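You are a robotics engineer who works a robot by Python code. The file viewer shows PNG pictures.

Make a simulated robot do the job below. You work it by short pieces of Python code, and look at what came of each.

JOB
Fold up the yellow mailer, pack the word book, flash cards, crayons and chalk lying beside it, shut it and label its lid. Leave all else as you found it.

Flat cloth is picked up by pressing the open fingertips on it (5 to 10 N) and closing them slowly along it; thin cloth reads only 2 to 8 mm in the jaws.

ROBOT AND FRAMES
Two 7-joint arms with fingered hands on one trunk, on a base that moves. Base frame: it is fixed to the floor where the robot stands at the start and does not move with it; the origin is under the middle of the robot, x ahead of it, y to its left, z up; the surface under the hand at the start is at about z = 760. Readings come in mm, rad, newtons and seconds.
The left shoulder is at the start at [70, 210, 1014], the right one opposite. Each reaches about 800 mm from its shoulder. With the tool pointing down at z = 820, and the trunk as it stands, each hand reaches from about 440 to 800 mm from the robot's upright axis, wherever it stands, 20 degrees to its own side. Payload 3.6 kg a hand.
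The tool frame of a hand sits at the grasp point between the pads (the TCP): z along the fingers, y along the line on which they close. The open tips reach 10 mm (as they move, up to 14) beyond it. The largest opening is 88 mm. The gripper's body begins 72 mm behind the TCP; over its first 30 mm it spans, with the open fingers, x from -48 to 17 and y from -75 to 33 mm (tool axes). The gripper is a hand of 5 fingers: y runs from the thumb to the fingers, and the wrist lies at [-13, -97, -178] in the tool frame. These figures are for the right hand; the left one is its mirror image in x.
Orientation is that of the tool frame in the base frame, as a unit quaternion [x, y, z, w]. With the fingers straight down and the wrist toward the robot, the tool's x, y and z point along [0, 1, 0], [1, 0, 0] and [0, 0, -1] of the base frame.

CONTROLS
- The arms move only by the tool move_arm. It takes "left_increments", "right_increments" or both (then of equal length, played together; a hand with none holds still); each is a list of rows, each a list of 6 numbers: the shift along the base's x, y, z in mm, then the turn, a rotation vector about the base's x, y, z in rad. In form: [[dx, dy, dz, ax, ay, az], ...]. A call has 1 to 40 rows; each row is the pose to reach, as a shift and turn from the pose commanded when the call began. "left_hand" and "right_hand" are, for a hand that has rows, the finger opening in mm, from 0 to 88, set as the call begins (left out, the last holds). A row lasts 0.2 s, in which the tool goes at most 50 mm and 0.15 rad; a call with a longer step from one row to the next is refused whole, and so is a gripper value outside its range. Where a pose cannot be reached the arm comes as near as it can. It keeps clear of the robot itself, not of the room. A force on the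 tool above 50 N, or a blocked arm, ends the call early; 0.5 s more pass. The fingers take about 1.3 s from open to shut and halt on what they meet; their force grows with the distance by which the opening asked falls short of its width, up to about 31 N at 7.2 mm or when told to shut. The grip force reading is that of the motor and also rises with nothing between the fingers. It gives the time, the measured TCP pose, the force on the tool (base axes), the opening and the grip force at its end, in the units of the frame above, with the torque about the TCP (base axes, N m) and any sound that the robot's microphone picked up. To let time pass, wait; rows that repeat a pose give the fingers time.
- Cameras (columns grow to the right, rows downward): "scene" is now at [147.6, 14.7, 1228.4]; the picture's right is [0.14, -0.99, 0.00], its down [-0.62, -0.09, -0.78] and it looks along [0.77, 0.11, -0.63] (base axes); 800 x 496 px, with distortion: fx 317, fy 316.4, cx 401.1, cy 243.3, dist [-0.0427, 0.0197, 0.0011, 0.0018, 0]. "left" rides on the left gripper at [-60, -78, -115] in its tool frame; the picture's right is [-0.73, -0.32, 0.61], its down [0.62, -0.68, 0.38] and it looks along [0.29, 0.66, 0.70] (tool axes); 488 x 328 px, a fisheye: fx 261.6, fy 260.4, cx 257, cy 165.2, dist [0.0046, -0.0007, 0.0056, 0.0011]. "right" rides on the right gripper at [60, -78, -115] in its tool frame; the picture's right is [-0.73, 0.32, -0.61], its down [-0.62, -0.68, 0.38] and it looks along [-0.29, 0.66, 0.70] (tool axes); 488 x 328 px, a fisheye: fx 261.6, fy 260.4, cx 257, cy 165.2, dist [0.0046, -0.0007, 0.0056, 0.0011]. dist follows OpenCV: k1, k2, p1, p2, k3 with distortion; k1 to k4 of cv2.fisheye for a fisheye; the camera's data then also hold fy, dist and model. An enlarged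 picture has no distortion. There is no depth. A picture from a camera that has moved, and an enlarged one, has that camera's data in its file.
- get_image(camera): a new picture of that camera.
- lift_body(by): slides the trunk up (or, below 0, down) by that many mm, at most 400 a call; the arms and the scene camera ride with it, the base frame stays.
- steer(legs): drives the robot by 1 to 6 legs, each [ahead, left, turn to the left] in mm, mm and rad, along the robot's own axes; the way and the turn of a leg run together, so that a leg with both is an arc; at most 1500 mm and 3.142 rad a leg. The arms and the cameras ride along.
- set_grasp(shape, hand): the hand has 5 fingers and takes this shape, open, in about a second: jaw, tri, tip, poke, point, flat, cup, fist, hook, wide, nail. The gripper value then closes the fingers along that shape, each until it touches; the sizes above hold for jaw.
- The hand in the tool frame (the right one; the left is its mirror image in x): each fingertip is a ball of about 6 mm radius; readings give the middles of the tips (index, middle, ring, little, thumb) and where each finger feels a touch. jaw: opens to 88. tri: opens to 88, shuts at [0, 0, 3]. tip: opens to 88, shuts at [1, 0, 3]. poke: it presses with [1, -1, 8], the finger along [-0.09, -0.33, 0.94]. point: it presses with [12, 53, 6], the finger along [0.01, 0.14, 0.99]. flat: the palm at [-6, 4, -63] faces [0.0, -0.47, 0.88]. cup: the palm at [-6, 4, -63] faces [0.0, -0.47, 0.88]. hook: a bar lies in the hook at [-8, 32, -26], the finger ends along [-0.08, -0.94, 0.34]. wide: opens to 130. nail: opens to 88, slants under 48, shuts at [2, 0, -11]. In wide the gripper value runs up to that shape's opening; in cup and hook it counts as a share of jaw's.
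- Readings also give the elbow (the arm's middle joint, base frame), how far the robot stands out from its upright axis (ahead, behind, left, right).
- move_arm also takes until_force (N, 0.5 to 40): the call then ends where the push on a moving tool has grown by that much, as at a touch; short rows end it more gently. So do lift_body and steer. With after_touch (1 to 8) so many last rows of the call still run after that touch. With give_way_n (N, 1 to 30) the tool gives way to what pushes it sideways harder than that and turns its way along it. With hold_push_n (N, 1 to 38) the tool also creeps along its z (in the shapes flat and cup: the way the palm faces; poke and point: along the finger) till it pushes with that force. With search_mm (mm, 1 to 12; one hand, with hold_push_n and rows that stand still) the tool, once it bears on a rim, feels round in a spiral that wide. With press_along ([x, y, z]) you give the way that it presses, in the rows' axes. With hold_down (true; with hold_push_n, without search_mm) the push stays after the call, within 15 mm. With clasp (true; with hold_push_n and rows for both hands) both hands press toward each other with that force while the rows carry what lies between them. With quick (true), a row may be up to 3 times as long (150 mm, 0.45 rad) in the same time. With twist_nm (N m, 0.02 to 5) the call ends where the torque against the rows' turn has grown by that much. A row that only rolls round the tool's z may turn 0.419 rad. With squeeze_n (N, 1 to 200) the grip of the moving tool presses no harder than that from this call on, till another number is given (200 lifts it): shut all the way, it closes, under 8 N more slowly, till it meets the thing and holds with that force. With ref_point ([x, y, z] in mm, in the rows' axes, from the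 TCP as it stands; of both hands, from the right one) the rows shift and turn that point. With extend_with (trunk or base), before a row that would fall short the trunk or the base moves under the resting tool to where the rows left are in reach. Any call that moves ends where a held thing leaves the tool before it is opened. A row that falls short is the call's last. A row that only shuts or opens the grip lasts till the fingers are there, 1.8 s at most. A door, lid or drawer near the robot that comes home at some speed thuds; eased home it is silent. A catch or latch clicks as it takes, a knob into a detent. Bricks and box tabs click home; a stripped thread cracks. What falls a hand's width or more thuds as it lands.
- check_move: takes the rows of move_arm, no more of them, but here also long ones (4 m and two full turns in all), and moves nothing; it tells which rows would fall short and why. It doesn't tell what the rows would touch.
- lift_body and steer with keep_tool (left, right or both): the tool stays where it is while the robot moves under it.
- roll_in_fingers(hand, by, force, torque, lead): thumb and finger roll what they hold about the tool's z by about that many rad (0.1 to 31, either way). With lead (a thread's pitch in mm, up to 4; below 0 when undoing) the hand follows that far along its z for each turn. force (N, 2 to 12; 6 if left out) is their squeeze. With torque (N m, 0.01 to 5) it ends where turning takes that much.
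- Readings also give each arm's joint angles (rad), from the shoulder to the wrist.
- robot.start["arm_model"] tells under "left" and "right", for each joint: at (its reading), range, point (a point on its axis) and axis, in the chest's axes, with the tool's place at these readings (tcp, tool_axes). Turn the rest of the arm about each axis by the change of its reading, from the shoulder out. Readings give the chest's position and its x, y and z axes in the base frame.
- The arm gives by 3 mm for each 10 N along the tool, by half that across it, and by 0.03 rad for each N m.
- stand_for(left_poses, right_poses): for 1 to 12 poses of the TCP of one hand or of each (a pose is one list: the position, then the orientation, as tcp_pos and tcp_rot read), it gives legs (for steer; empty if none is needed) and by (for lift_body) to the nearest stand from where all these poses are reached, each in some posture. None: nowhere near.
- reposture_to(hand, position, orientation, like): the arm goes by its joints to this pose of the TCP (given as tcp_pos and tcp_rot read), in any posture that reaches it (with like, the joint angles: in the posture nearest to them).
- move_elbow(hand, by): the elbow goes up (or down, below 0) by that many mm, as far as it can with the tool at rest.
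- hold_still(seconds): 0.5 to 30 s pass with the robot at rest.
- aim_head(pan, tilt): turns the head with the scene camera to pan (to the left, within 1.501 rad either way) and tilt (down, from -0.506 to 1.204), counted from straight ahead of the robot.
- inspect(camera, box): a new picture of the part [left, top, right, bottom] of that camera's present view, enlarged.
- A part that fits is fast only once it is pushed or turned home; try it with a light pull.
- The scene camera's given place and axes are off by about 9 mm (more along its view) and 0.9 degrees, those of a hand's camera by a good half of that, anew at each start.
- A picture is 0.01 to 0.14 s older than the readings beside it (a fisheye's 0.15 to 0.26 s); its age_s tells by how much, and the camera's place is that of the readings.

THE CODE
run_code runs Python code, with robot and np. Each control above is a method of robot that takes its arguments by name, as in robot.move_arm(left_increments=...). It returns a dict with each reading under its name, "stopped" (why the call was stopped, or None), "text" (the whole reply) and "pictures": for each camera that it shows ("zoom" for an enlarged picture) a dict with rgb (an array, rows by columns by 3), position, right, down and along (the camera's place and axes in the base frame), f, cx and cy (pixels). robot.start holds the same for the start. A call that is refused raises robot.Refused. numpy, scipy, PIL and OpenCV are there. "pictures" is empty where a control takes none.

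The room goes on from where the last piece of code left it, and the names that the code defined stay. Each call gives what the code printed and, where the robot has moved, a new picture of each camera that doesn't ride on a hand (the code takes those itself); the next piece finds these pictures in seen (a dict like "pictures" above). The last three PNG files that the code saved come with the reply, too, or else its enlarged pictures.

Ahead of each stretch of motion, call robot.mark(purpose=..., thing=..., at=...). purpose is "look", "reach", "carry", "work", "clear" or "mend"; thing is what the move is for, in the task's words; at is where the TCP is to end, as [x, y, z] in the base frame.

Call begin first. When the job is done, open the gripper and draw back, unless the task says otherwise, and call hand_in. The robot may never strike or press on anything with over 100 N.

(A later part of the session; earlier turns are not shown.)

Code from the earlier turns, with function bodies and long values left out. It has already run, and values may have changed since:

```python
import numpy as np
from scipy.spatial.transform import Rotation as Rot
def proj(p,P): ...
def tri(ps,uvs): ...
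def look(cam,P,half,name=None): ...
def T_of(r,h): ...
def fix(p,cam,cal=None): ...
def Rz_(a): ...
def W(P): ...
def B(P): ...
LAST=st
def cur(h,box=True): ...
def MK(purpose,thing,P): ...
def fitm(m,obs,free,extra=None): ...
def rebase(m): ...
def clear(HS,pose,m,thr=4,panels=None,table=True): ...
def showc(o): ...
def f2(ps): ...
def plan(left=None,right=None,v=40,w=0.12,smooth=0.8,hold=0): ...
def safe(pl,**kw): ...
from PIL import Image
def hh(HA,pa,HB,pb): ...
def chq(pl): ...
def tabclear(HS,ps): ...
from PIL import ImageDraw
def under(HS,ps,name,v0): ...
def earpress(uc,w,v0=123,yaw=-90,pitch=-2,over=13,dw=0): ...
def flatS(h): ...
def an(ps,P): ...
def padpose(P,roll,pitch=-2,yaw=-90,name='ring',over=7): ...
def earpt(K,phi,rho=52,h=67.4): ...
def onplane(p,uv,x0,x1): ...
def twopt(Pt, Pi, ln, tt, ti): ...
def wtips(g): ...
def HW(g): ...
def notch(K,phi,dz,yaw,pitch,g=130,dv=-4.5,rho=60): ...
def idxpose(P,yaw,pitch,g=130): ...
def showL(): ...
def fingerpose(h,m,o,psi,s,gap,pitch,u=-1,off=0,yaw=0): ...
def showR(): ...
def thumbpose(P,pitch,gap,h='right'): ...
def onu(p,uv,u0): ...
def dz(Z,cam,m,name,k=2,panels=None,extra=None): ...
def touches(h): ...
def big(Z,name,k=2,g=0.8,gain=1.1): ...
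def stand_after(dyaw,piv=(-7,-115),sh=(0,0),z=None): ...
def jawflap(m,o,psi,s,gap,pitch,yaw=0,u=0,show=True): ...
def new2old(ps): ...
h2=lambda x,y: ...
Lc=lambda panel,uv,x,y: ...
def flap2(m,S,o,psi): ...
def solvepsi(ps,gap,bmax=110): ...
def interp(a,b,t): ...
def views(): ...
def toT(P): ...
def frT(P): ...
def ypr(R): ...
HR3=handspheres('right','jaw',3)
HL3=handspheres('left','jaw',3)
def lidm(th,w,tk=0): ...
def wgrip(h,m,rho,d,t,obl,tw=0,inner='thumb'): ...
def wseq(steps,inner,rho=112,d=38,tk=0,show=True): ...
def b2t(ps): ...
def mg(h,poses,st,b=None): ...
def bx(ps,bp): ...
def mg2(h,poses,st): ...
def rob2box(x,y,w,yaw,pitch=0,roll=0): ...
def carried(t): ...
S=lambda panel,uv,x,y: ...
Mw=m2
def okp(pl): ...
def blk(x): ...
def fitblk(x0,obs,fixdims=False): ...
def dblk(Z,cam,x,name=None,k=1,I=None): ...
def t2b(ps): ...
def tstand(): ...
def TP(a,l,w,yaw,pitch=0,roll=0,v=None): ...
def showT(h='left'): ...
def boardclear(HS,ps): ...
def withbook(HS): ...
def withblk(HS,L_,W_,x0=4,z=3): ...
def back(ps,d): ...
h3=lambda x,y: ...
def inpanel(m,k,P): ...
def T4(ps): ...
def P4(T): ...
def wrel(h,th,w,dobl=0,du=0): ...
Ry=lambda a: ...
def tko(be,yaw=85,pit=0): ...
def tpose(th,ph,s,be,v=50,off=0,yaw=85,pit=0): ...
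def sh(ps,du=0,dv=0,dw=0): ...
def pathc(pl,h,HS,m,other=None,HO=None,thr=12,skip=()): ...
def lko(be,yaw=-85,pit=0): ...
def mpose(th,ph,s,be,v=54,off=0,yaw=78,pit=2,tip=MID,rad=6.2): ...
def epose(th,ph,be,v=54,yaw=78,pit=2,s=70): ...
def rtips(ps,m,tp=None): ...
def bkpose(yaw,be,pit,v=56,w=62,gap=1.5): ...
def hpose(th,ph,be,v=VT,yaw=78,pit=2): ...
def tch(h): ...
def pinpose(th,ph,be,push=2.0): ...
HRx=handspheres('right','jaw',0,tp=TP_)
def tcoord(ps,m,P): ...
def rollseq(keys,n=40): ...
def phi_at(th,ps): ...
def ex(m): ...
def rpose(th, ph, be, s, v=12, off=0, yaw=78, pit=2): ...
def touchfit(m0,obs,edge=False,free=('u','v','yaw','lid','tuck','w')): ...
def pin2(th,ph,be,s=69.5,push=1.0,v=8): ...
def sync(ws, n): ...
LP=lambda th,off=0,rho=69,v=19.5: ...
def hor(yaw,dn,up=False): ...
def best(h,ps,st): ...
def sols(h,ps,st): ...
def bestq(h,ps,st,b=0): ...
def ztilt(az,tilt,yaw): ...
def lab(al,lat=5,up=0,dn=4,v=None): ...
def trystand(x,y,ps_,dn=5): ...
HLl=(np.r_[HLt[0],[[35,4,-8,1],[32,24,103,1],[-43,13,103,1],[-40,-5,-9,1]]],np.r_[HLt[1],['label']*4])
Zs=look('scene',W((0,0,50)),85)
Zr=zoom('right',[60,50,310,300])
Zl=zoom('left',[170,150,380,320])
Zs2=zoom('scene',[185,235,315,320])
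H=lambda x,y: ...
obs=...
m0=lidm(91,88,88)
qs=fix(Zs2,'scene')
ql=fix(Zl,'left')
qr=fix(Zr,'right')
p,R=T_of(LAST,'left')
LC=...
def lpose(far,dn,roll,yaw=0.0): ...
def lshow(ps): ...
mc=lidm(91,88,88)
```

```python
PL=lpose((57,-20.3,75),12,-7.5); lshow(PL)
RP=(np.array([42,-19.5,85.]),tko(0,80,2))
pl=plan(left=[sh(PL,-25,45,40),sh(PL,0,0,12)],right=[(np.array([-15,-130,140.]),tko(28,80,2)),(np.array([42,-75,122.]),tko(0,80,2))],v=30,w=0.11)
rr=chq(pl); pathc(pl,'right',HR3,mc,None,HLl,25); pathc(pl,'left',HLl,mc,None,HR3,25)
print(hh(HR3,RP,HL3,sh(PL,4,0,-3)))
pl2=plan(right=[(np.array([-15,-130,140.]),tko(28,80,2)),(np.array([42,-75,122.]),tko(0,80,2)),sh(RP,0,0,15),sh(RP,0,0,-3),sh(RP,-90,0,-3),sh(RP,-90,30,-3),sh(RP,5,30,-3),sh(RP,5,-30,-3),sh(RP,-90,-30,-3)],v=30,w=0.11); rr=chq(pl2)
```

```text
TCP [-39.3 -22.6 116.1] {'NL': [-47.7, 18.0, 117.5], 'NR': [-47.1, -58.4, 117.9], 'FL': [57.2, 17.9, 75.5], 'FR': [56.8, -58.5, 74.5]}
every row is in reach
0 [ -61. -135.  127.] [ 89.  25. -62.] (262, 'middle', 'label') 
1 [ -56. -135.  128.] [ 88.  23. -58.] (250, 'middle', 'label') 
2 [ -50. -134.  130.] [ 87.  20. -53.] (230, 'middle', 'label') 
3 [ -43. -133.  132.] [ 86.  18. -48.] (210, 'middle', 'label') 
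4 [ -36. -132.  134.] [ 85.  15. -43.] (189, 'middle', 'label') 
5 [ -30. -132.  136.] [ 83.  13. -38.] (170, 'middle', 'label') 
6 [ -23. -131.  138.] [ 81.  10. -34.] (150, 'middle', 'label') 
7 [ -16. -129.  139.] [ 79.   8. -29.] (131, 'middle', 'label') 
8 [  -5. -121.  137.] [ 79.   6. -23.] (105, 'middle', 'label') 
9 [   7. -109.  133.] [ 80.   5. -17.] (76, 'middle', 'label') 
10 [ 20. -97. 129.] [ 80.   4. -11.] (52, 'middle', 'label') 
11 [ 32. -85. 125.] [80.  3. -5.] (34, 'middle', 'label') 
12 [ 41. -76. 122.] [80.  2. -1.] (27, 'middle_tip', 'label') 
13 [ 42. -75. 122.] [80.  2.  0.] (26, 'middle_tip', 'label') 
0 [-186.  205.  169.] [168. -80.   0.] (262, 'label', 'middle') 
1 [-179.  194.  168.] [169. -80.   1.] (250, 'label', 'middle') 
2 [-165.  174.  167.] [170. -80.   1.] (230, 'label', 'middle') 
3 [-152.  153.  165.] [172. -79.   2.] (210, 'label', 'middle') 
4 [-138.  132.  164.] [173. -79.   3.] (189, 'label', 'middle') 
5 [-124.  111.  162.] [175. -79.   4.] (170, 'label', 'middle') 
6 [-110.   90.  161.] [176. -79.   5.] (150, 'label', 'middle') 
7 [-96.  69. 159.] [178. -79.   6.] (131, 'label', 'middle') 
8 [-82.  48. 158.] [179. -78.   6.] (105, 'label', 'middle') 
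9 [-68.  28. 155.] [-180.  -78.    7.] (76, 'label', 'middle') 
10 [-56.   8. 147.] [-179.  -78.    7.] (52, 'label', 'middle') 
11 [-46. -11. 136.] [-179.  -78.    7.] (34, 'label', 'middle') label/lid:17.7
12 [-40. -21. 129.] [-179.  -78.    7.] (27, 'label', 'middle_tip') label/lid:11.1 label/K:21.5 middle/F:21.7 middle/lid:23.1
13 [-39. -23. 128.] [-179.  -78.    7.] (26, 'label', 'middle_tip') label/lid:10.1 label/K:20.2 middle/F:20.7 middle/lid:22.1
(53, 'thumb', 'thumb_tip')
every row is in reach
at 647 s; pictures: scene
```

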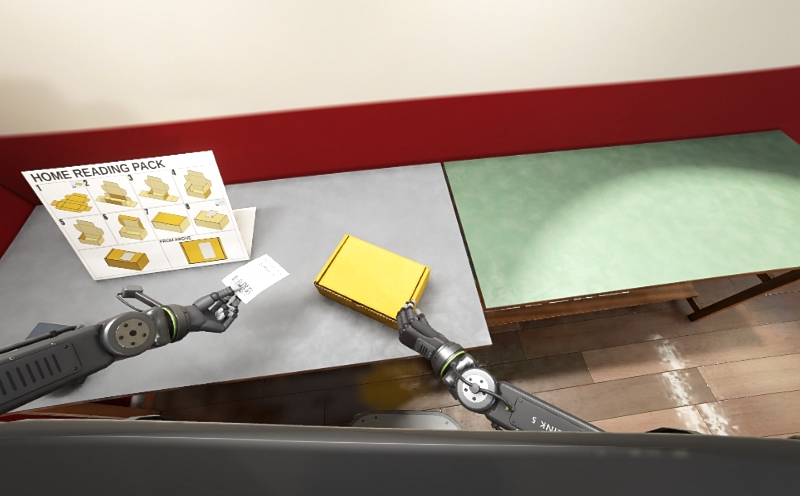

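```python
pl=plan(left=[sh(PL,-25,45,42),(*sh(PL,0,0,16),20)],right=[(np.array([-15,-130,140.]),tko(28,80,2)),(np.array([42,-80,124.]),tko(0,80,2))],v=30,w=0.11)
MK('carry','label',sh(PL,0,0,16)[0])
r=safe(pl,right_hand=0,until_force=None) if False else safe(pl)
robot.hold_still(seconds=0.5) if False else None
Zs=look('scene',W((0,-20,90)),60); Zr=look('right',W((20,-20,90)),110); Zl=look('left',W((20,-20,90)),110)
TG=np.array([(57.2,17.9,75),(57.2,-58.5,75),(-57.2,-58.5,75),(-57.2,17.9,75)])
def dl(Z,cam,name,k=2,pts=None,g=1.0):
    q=fix(Z,cam); a=np.clip((Z['rgb']/255.)**g*255,0,255).astype(np.uint8); I=Image.fromarray(a); I=I.resize((I.width*k,I.height*k),Image.LANCZOS); d=ImageDraw.Draw(I)
    uv=proj(q,W(np.r_[TG,TG[:1]])); d.line([tuple((x+0.5)*k) for x in uv],fill=(0,60,255),width=1)
    for P in (pts if pts is not None else []):
        x,y=(proj(q,W(P))[0]+0.5)*k; d.ellipse([x-4,y-4,x+4,y+4],outline=(255,0,0))
    I.save(name)
ps=cur('left'); lshow(ps); pts=[ps[0]+ps[1]@v for v in LC.values()]
dl(Zs,'scene','a.png',2,pts); dl(Zr,'right','b.png',2,pts); dl(Zl,'left','c.png',2,pts)
```

```text
t 650.5 stopped: None base [228.2, -296.6, 0.025] chest z 1340.9
  L box [-39.5 -25.6 133.3] ypr [-179.3  -77.9    7. ] F [ 0.5 -0.3  0.5] gap 0.2 grip 9.9 q [-0.337, -0.024, -0.206, 1.944, 0.202, -0.948, 2.876]
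  R box [ 42.8 -81.2 122.8] ypr [80.   2.1  0. ] F [-0.1  0.5  0.3] gap 3.5 grip 0.0 q [0.583, 0.447, -1.107, 1.55, 0.761, -0.798, -0.07]
  > left_touch: [[-6.4, -0.8, 3.2], [7.5, -0.5, 4.3], -, -, [0.5, -2.1, 3.4]]
  > left joints allow a turn about the tool's z of: [0.873, -1.222]
  > right joints allow a turn about the tool's z of: [1.396, -1.571]
TCP [-39.5 -25.6 133.3] {'NL': [-47.5, 15.1, 134.9], 'NR': [-47.5, -61.2, 134.8], 'FL': [57.4, 14.5, 92.9], 'FR': [56.5, -61.8, 91.5]}
at 651 s; pictures: scene, a.png, b.png, c.png
```

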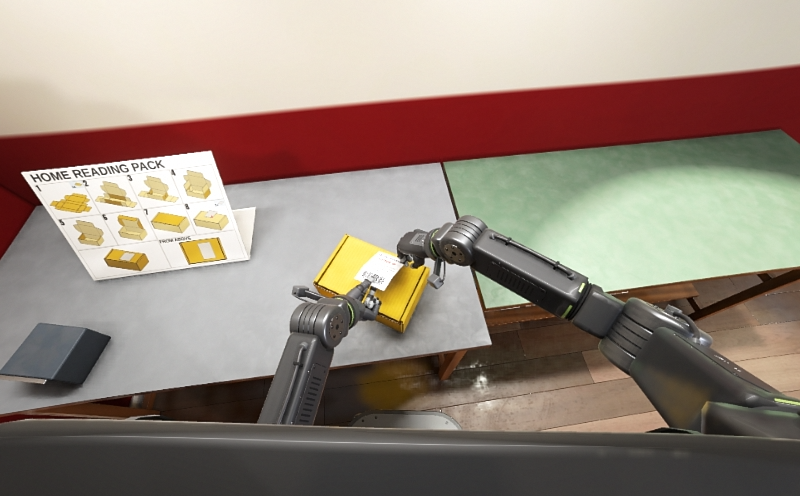

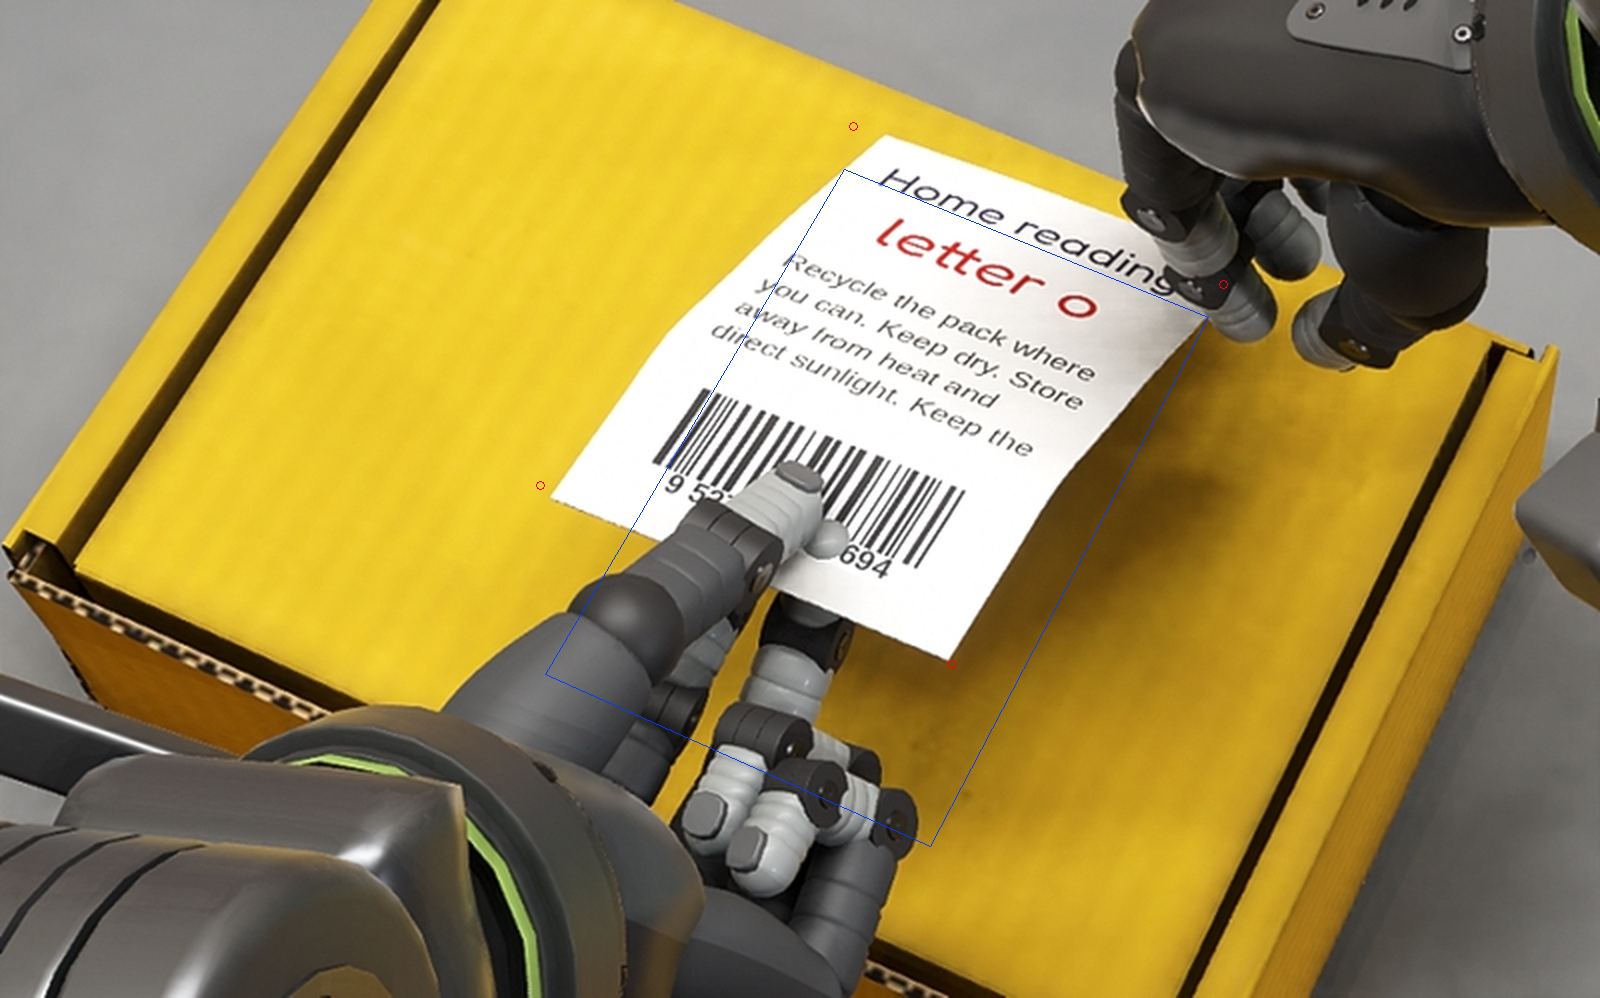

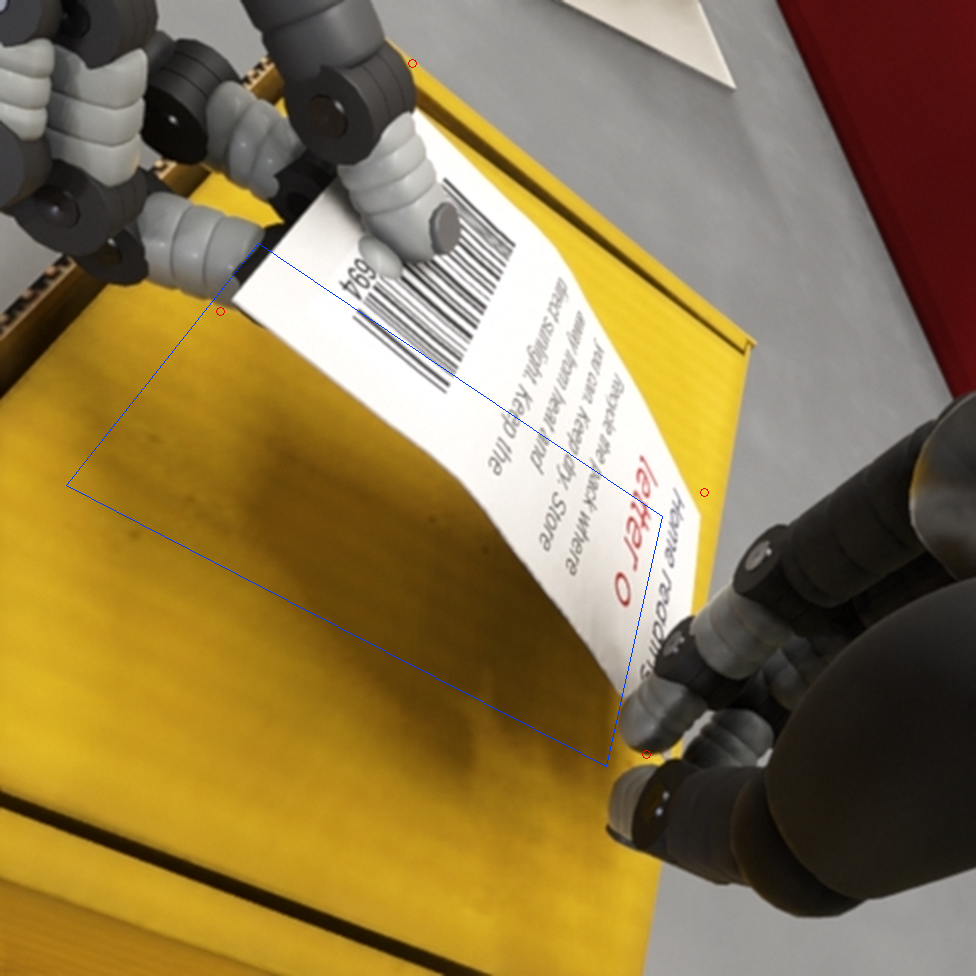

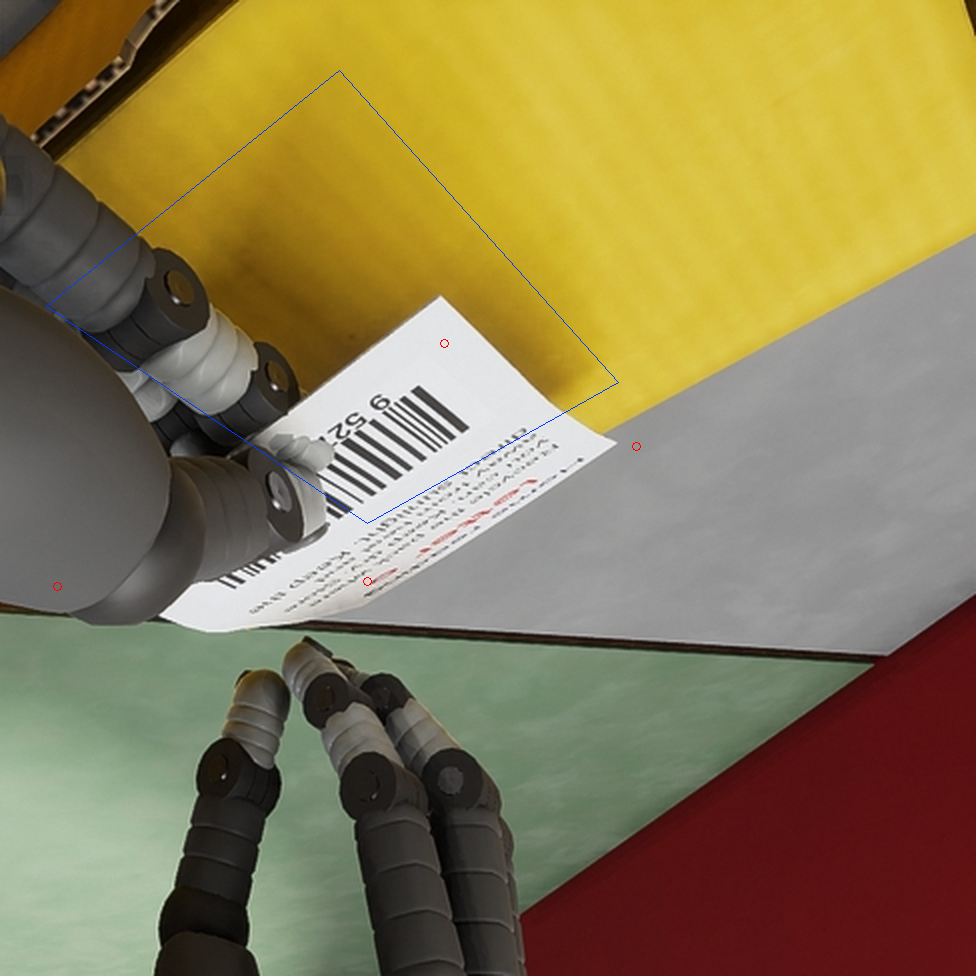

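```python
qs=fix(Zs,'scene'); ql=fix(Zl,'left'); qr=fix(Zr,'right'); p,R=cur('left')
for nm,cs,us in [('NL',[qs,ql],[H(550,497),H(441,296)]),('FL',[qs,qr,ql],[H(885,135),H(700,516),H(617,443)]),('NR',[qs,qr],[H(951,661),H(232,300)]),('FR',[qr,ql],[H(668,758),H(365,607)])]:
    X,e=tri(cs,us); print(nm,np.round(B(X),1),np.round((B(X)-p)@R,1),np.round(e,1))
Zr2=look('right',W((50,-55,92)),35); big(Zr2,'a.png',2,0.8,1.0)
Zl2=look('left',W((50,-55,92)),45); big(Zl2,'b.png',2,1.0,1.0)
dz(Zs,'scene',lidm(91,88,88),'c.png',2,panels=['lid','oL','oR','F'])
```

```text
NL [-45.   16.4 124.3] [-42.8   4.8  -4.1] [0.2 0.2]
FL [60.  10.4 88.4] [-40.   18.5 106.1] [0.7 0.7 0.5]
NR [-47.4 -61.1 137.1] [35.7  2.2 -8. ] [0.5 0.5]
FR [ 57.2 -64.5  97.8] [ 35.4  19.1 102.5] [0.3 0.3]
at 651 s; pictures: a.png, b.png, c.png
```

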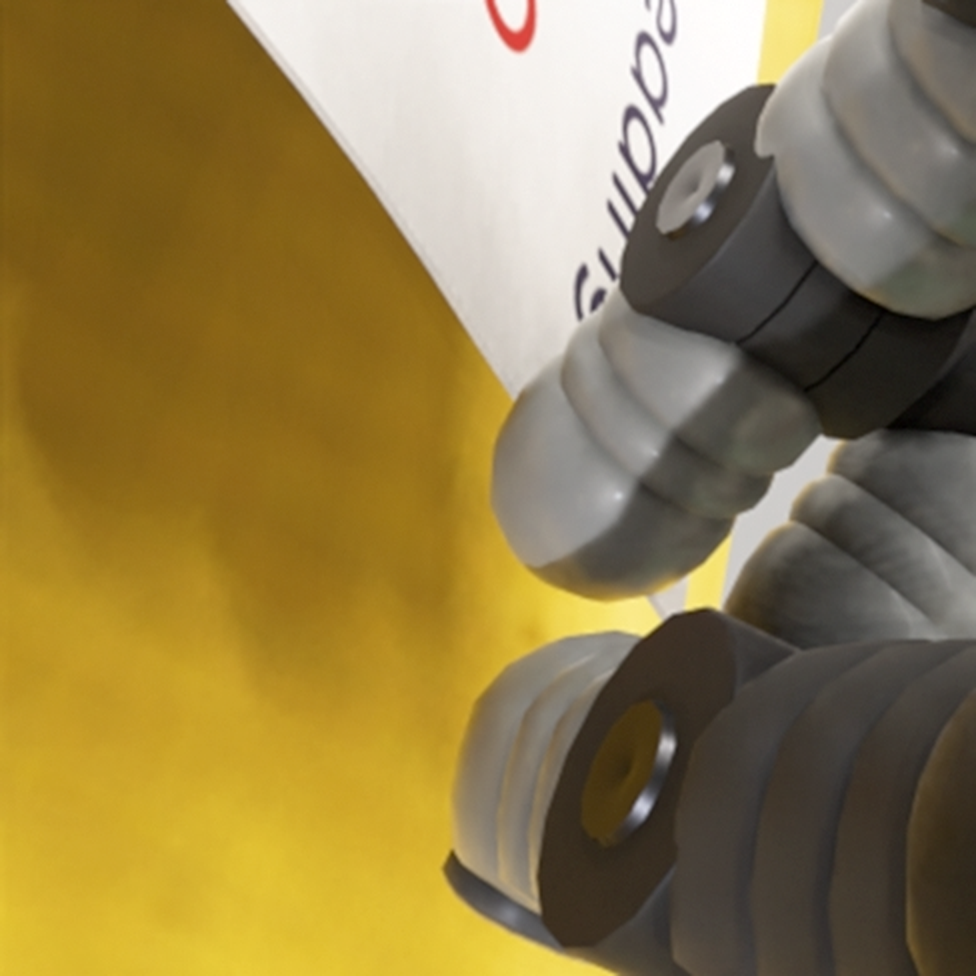

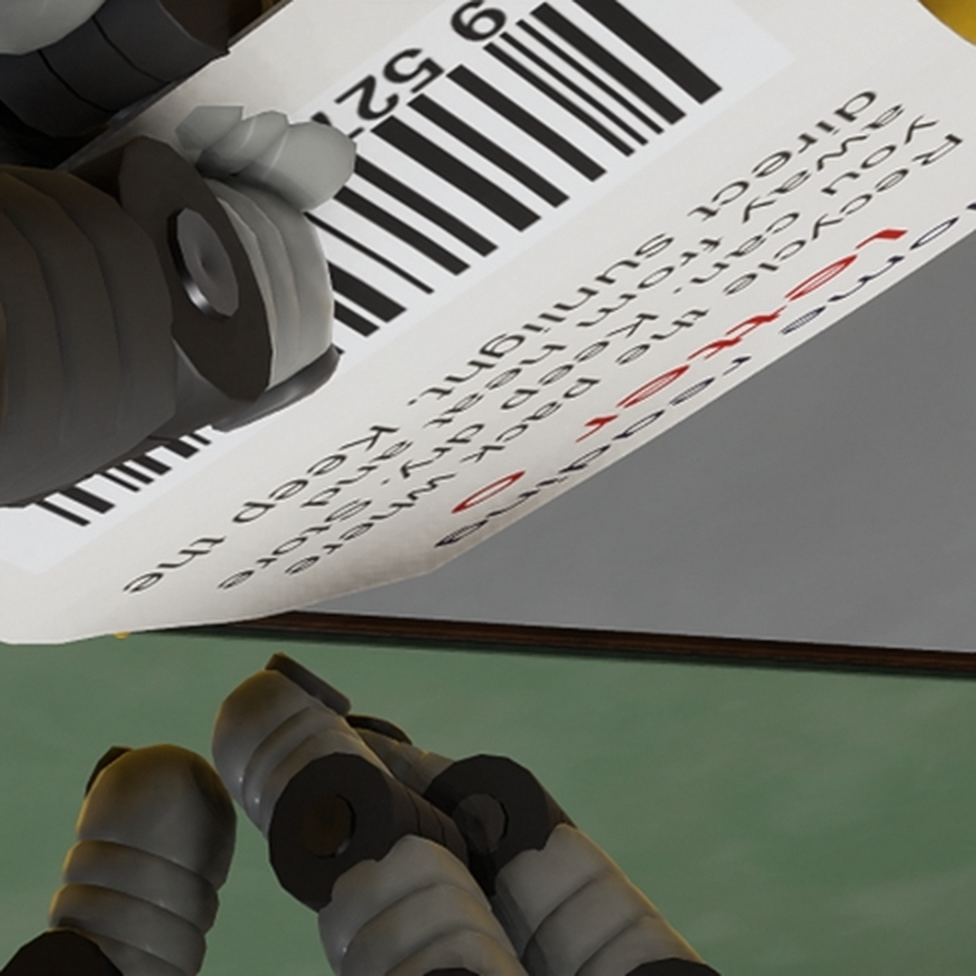

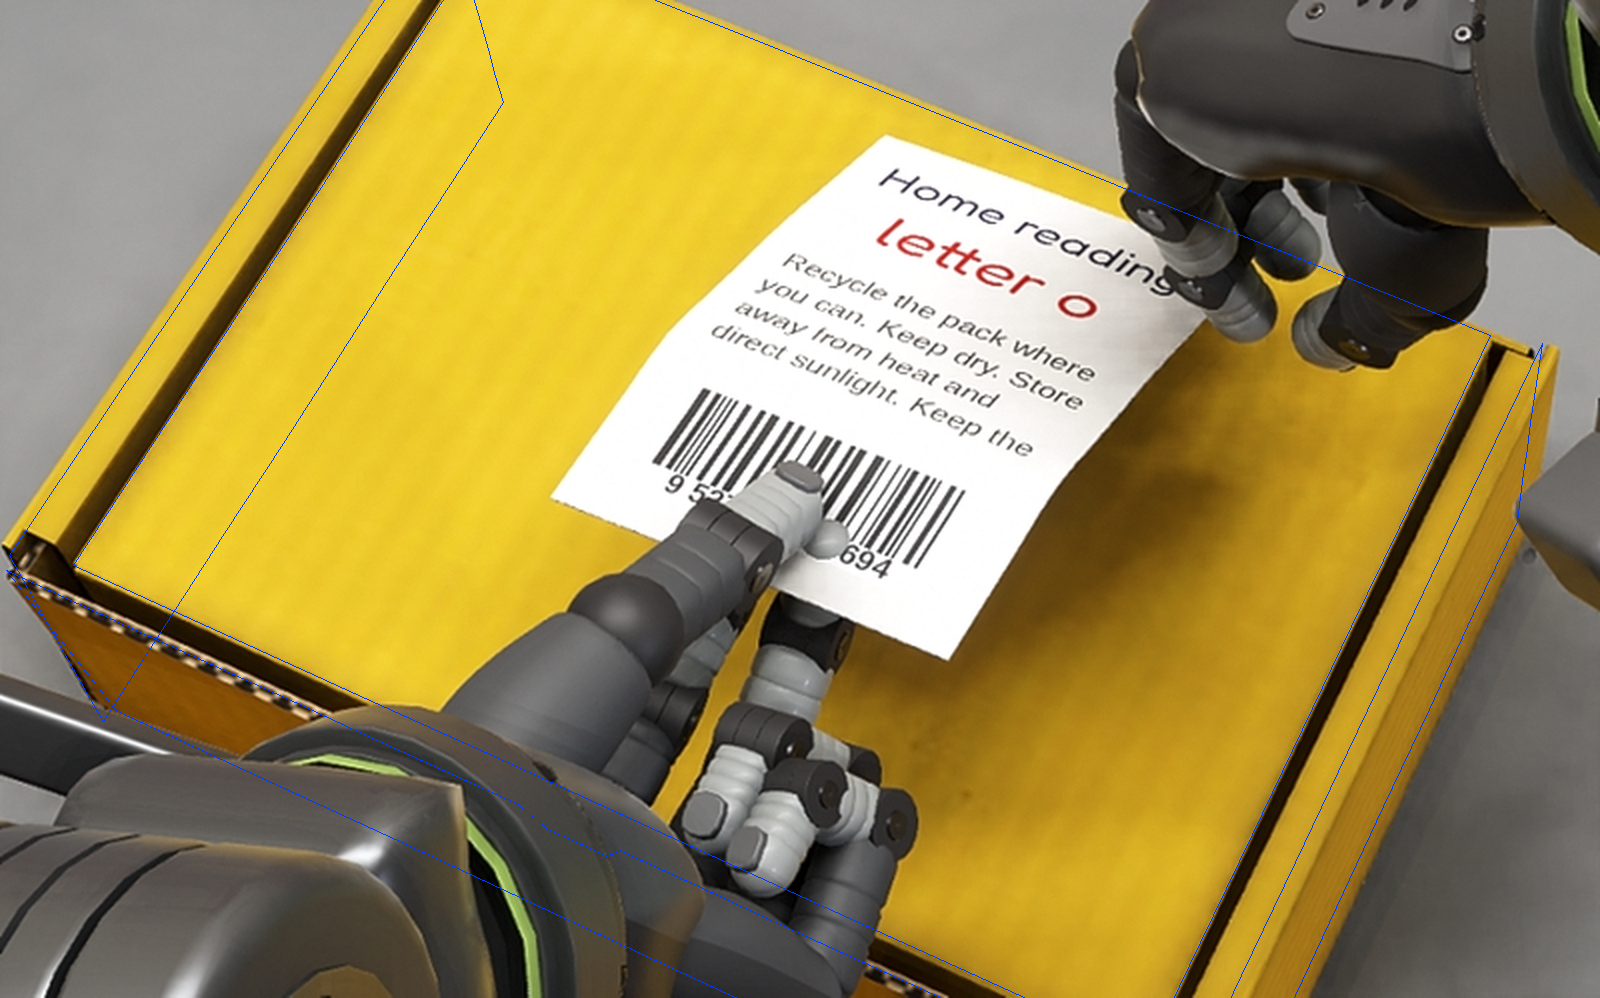

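```python
LC=dict(NL=np.array((-41.5,4,-5.5)),NR=np.array((35.3,2.2,-8)),FL=np.array((-40.3,18.5,106)),FR=np.array((35.4,19.1,103.5)))
PL=lpose((56.5,-20.3,75),12,-1.0); lshow(PL); print(ypr(PL[1]))
print(showc(dict(sorted(clear(HL3,sh(PL,3,0,-3),mc,30).items(),key=lambda x:x[1])[:4])))
pl=sync({'left':[sh(PL,0,0,11),sh(PL,0,0,4),sh(PL,0,0,0)],'right':[(np.array([42,-50,124.]),tko(0,80,2)),(np.array([42,-26,118.]),tko(0,80,2)),(np.array([42,-20,112.]),tko(0,80,2))]},[2,2,2])
MK('carry','label',PL[0])
r=safe(pl)
Zs=look('scene',W((0,-20,90)),60); Zr=look('right',W((20,-20,90)),110); Zl=look('left',W((20,-20,90)),110)
ps=cur('left'); lshow(ps); pts=[ps[0]+ps[1]@v for v in LC.values()]
dl(Zs,'scene','a.png',2,pts); dl(Zr,'right','b.png',2,pts); dl(Zl,'left','c.png',2,pts)
```

```text
TCP [-42.  -24.2 115.2] {'NL': [-49.1, 17.1, 111.7], 'NR': [-49.5, -59.6, 115.3], 'FL': [57.0, 17.6, 74.4], 'FR': [56.0, -58.2, 75.6]}
[-179.  -78.    1.]
middle/F:3 middle/lid:4.2 middle/tuck:4.2 index/F:7.4
t 652.3 stopped: None base [228.2, -296.6, 0.025] chest z 1341.4
  L box [-42.8 -21.6 113.7] ypr [-178.3  -78.2    1.5] F [-0.4 -0.7 -0.1] gap 0.2 grip 10.1 q [-0.349, -0.017, -0.239, 1.881, 0.073, -0.841, 2.918]
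  R box [ 40.8 -20.1 111.2] ypr [80.   2.1  0. ] F [-0.1 -0.3 -0.4] gap 3.5 grip 0.1 q [0.641, 0.246, -1.129, 1.314, 0.737, -0.77, -0.091]
  > left_touch: [[-6.4, -0.3, 3.6], [6.9, -0.9, 3.1], -, -, [0.4, -1.4, 2.7]]
  > left joints allow a turn about the tool's z of: [0.524, -1.396]
  > right joints allow a turn about the tool's z of: [1.222, -1.047]
TCP [-42.8 -21.6 113.7] {'NL': [-50.3, 19.6, 109.8], 'NR': [-50.0, -57.1, 114.1], 'FL': [55.9, 20.7, 72.8], 'FR': [55.6, -55.0, 74.8]}
at 652 s; pictures: scene, a.png, b.png, c.png
```

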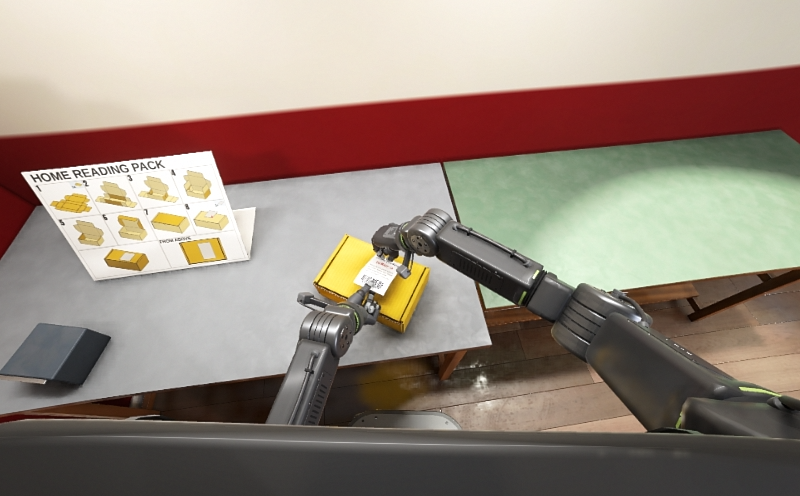

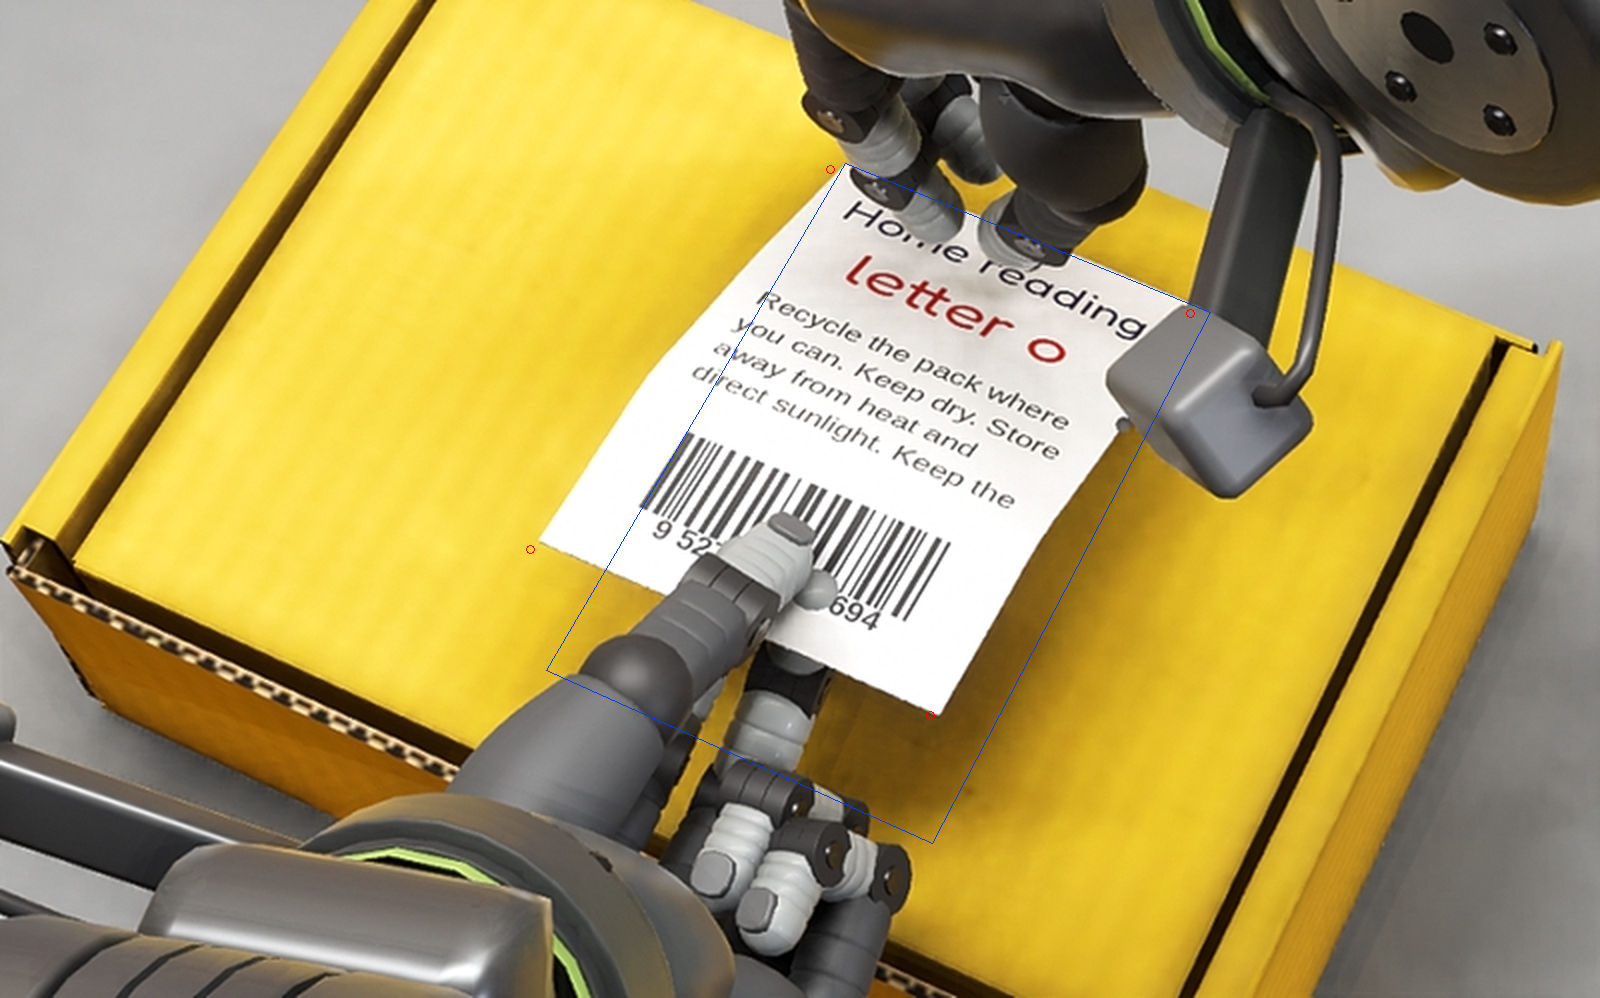

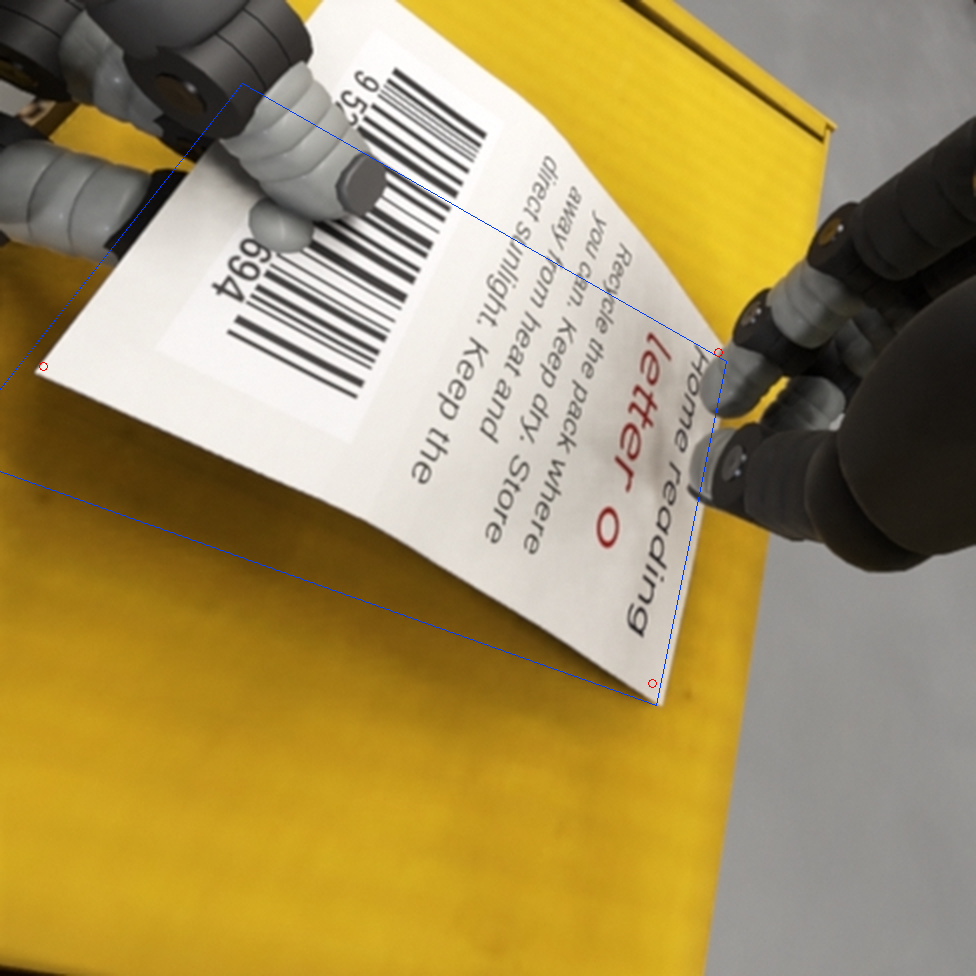

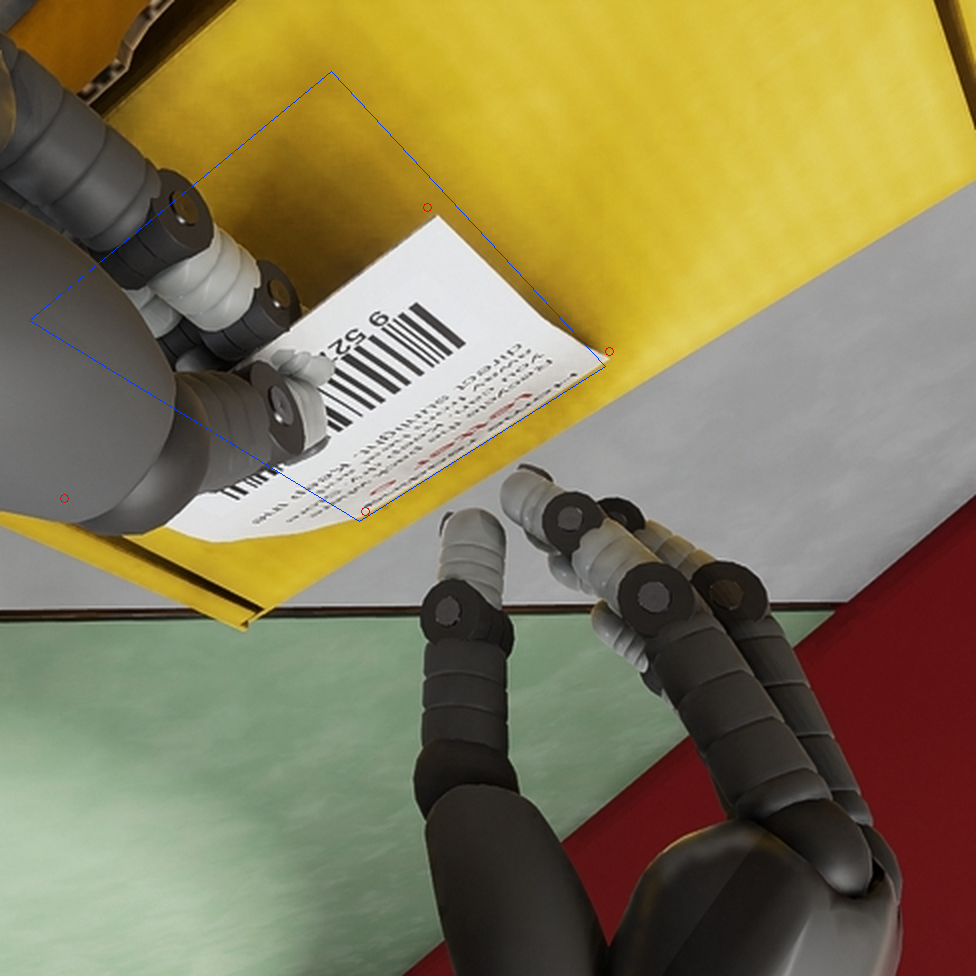

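```python
L0=cur('left'); RR=tko(0,80,2)
pl=sync({'left':[L0,sh(L0,7,-1,0),sh(L0,8,-1,0)],'right':[(np.array([47,-19.5,93.]),RR),(np.array([47,-19.5,85.]),RR),(np.array([47,-19.5,80.5]),RR)]},[3,3,2])
MK('work','label',(47,-19.5,83))
r=safe(pl,until_force=7)
Zs=look('scene',W((0,-20,90)),60); Zr=look('right',W((20,-20,90)),130); Zl=look('left',W((20,-20,90)),110)
dl(Zs,'scene','a.png',2); dl(Zr,'right','b.png',2); dl(Zl,'left','c.png',2)
```

```text
t 654.8 stopped: stopped in row 8 (right hand): the force on the tool changed by as much as was asked; the commanded pose now lies on the row's line, as far along as the tool got base [228.2, -296.5, 0.026] chest z 1343.6
  L box [-34.6 -22.5 112.9] ypr [-178.2  -78.1    1.5] F [ 1.9 -0.6 -0.7] gap 0.2 grip 9.9 q [-0.325, -0.033, -0.239, 1.859, 0.066, -0.846, 2.916]
  R box [ 47.4 -19.6  86.3] ypr [80.   1.5  0.1] F [-0.3  0.2  1.6] gap 0.3 grip 0.1 q [0.641, 0.204, -1.14, 1.189, 0.777, -0.702, -0.164]
  > left_touch: [[-8.0, -1.1, 4.4], [7.3, -0.9, 3.5], -, -, [0.1, -0.6, 2.7]]
  > right_touch: [-, -, -, -, [2.8, -9.8, 11.7]]
  > left joints allow a turn about the tool's z of: [0.524, -1.396]
  > right joints allow a turn about the tool's z of: [1.047, -0.873]
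  > stopped in row 8 (right hand): the force on the tool changed by as much as was asked; the commanded pose now lies on the row's line, as far along as the tool got
at 655 s; pictures: scene, a.png, b.png, c.png
```

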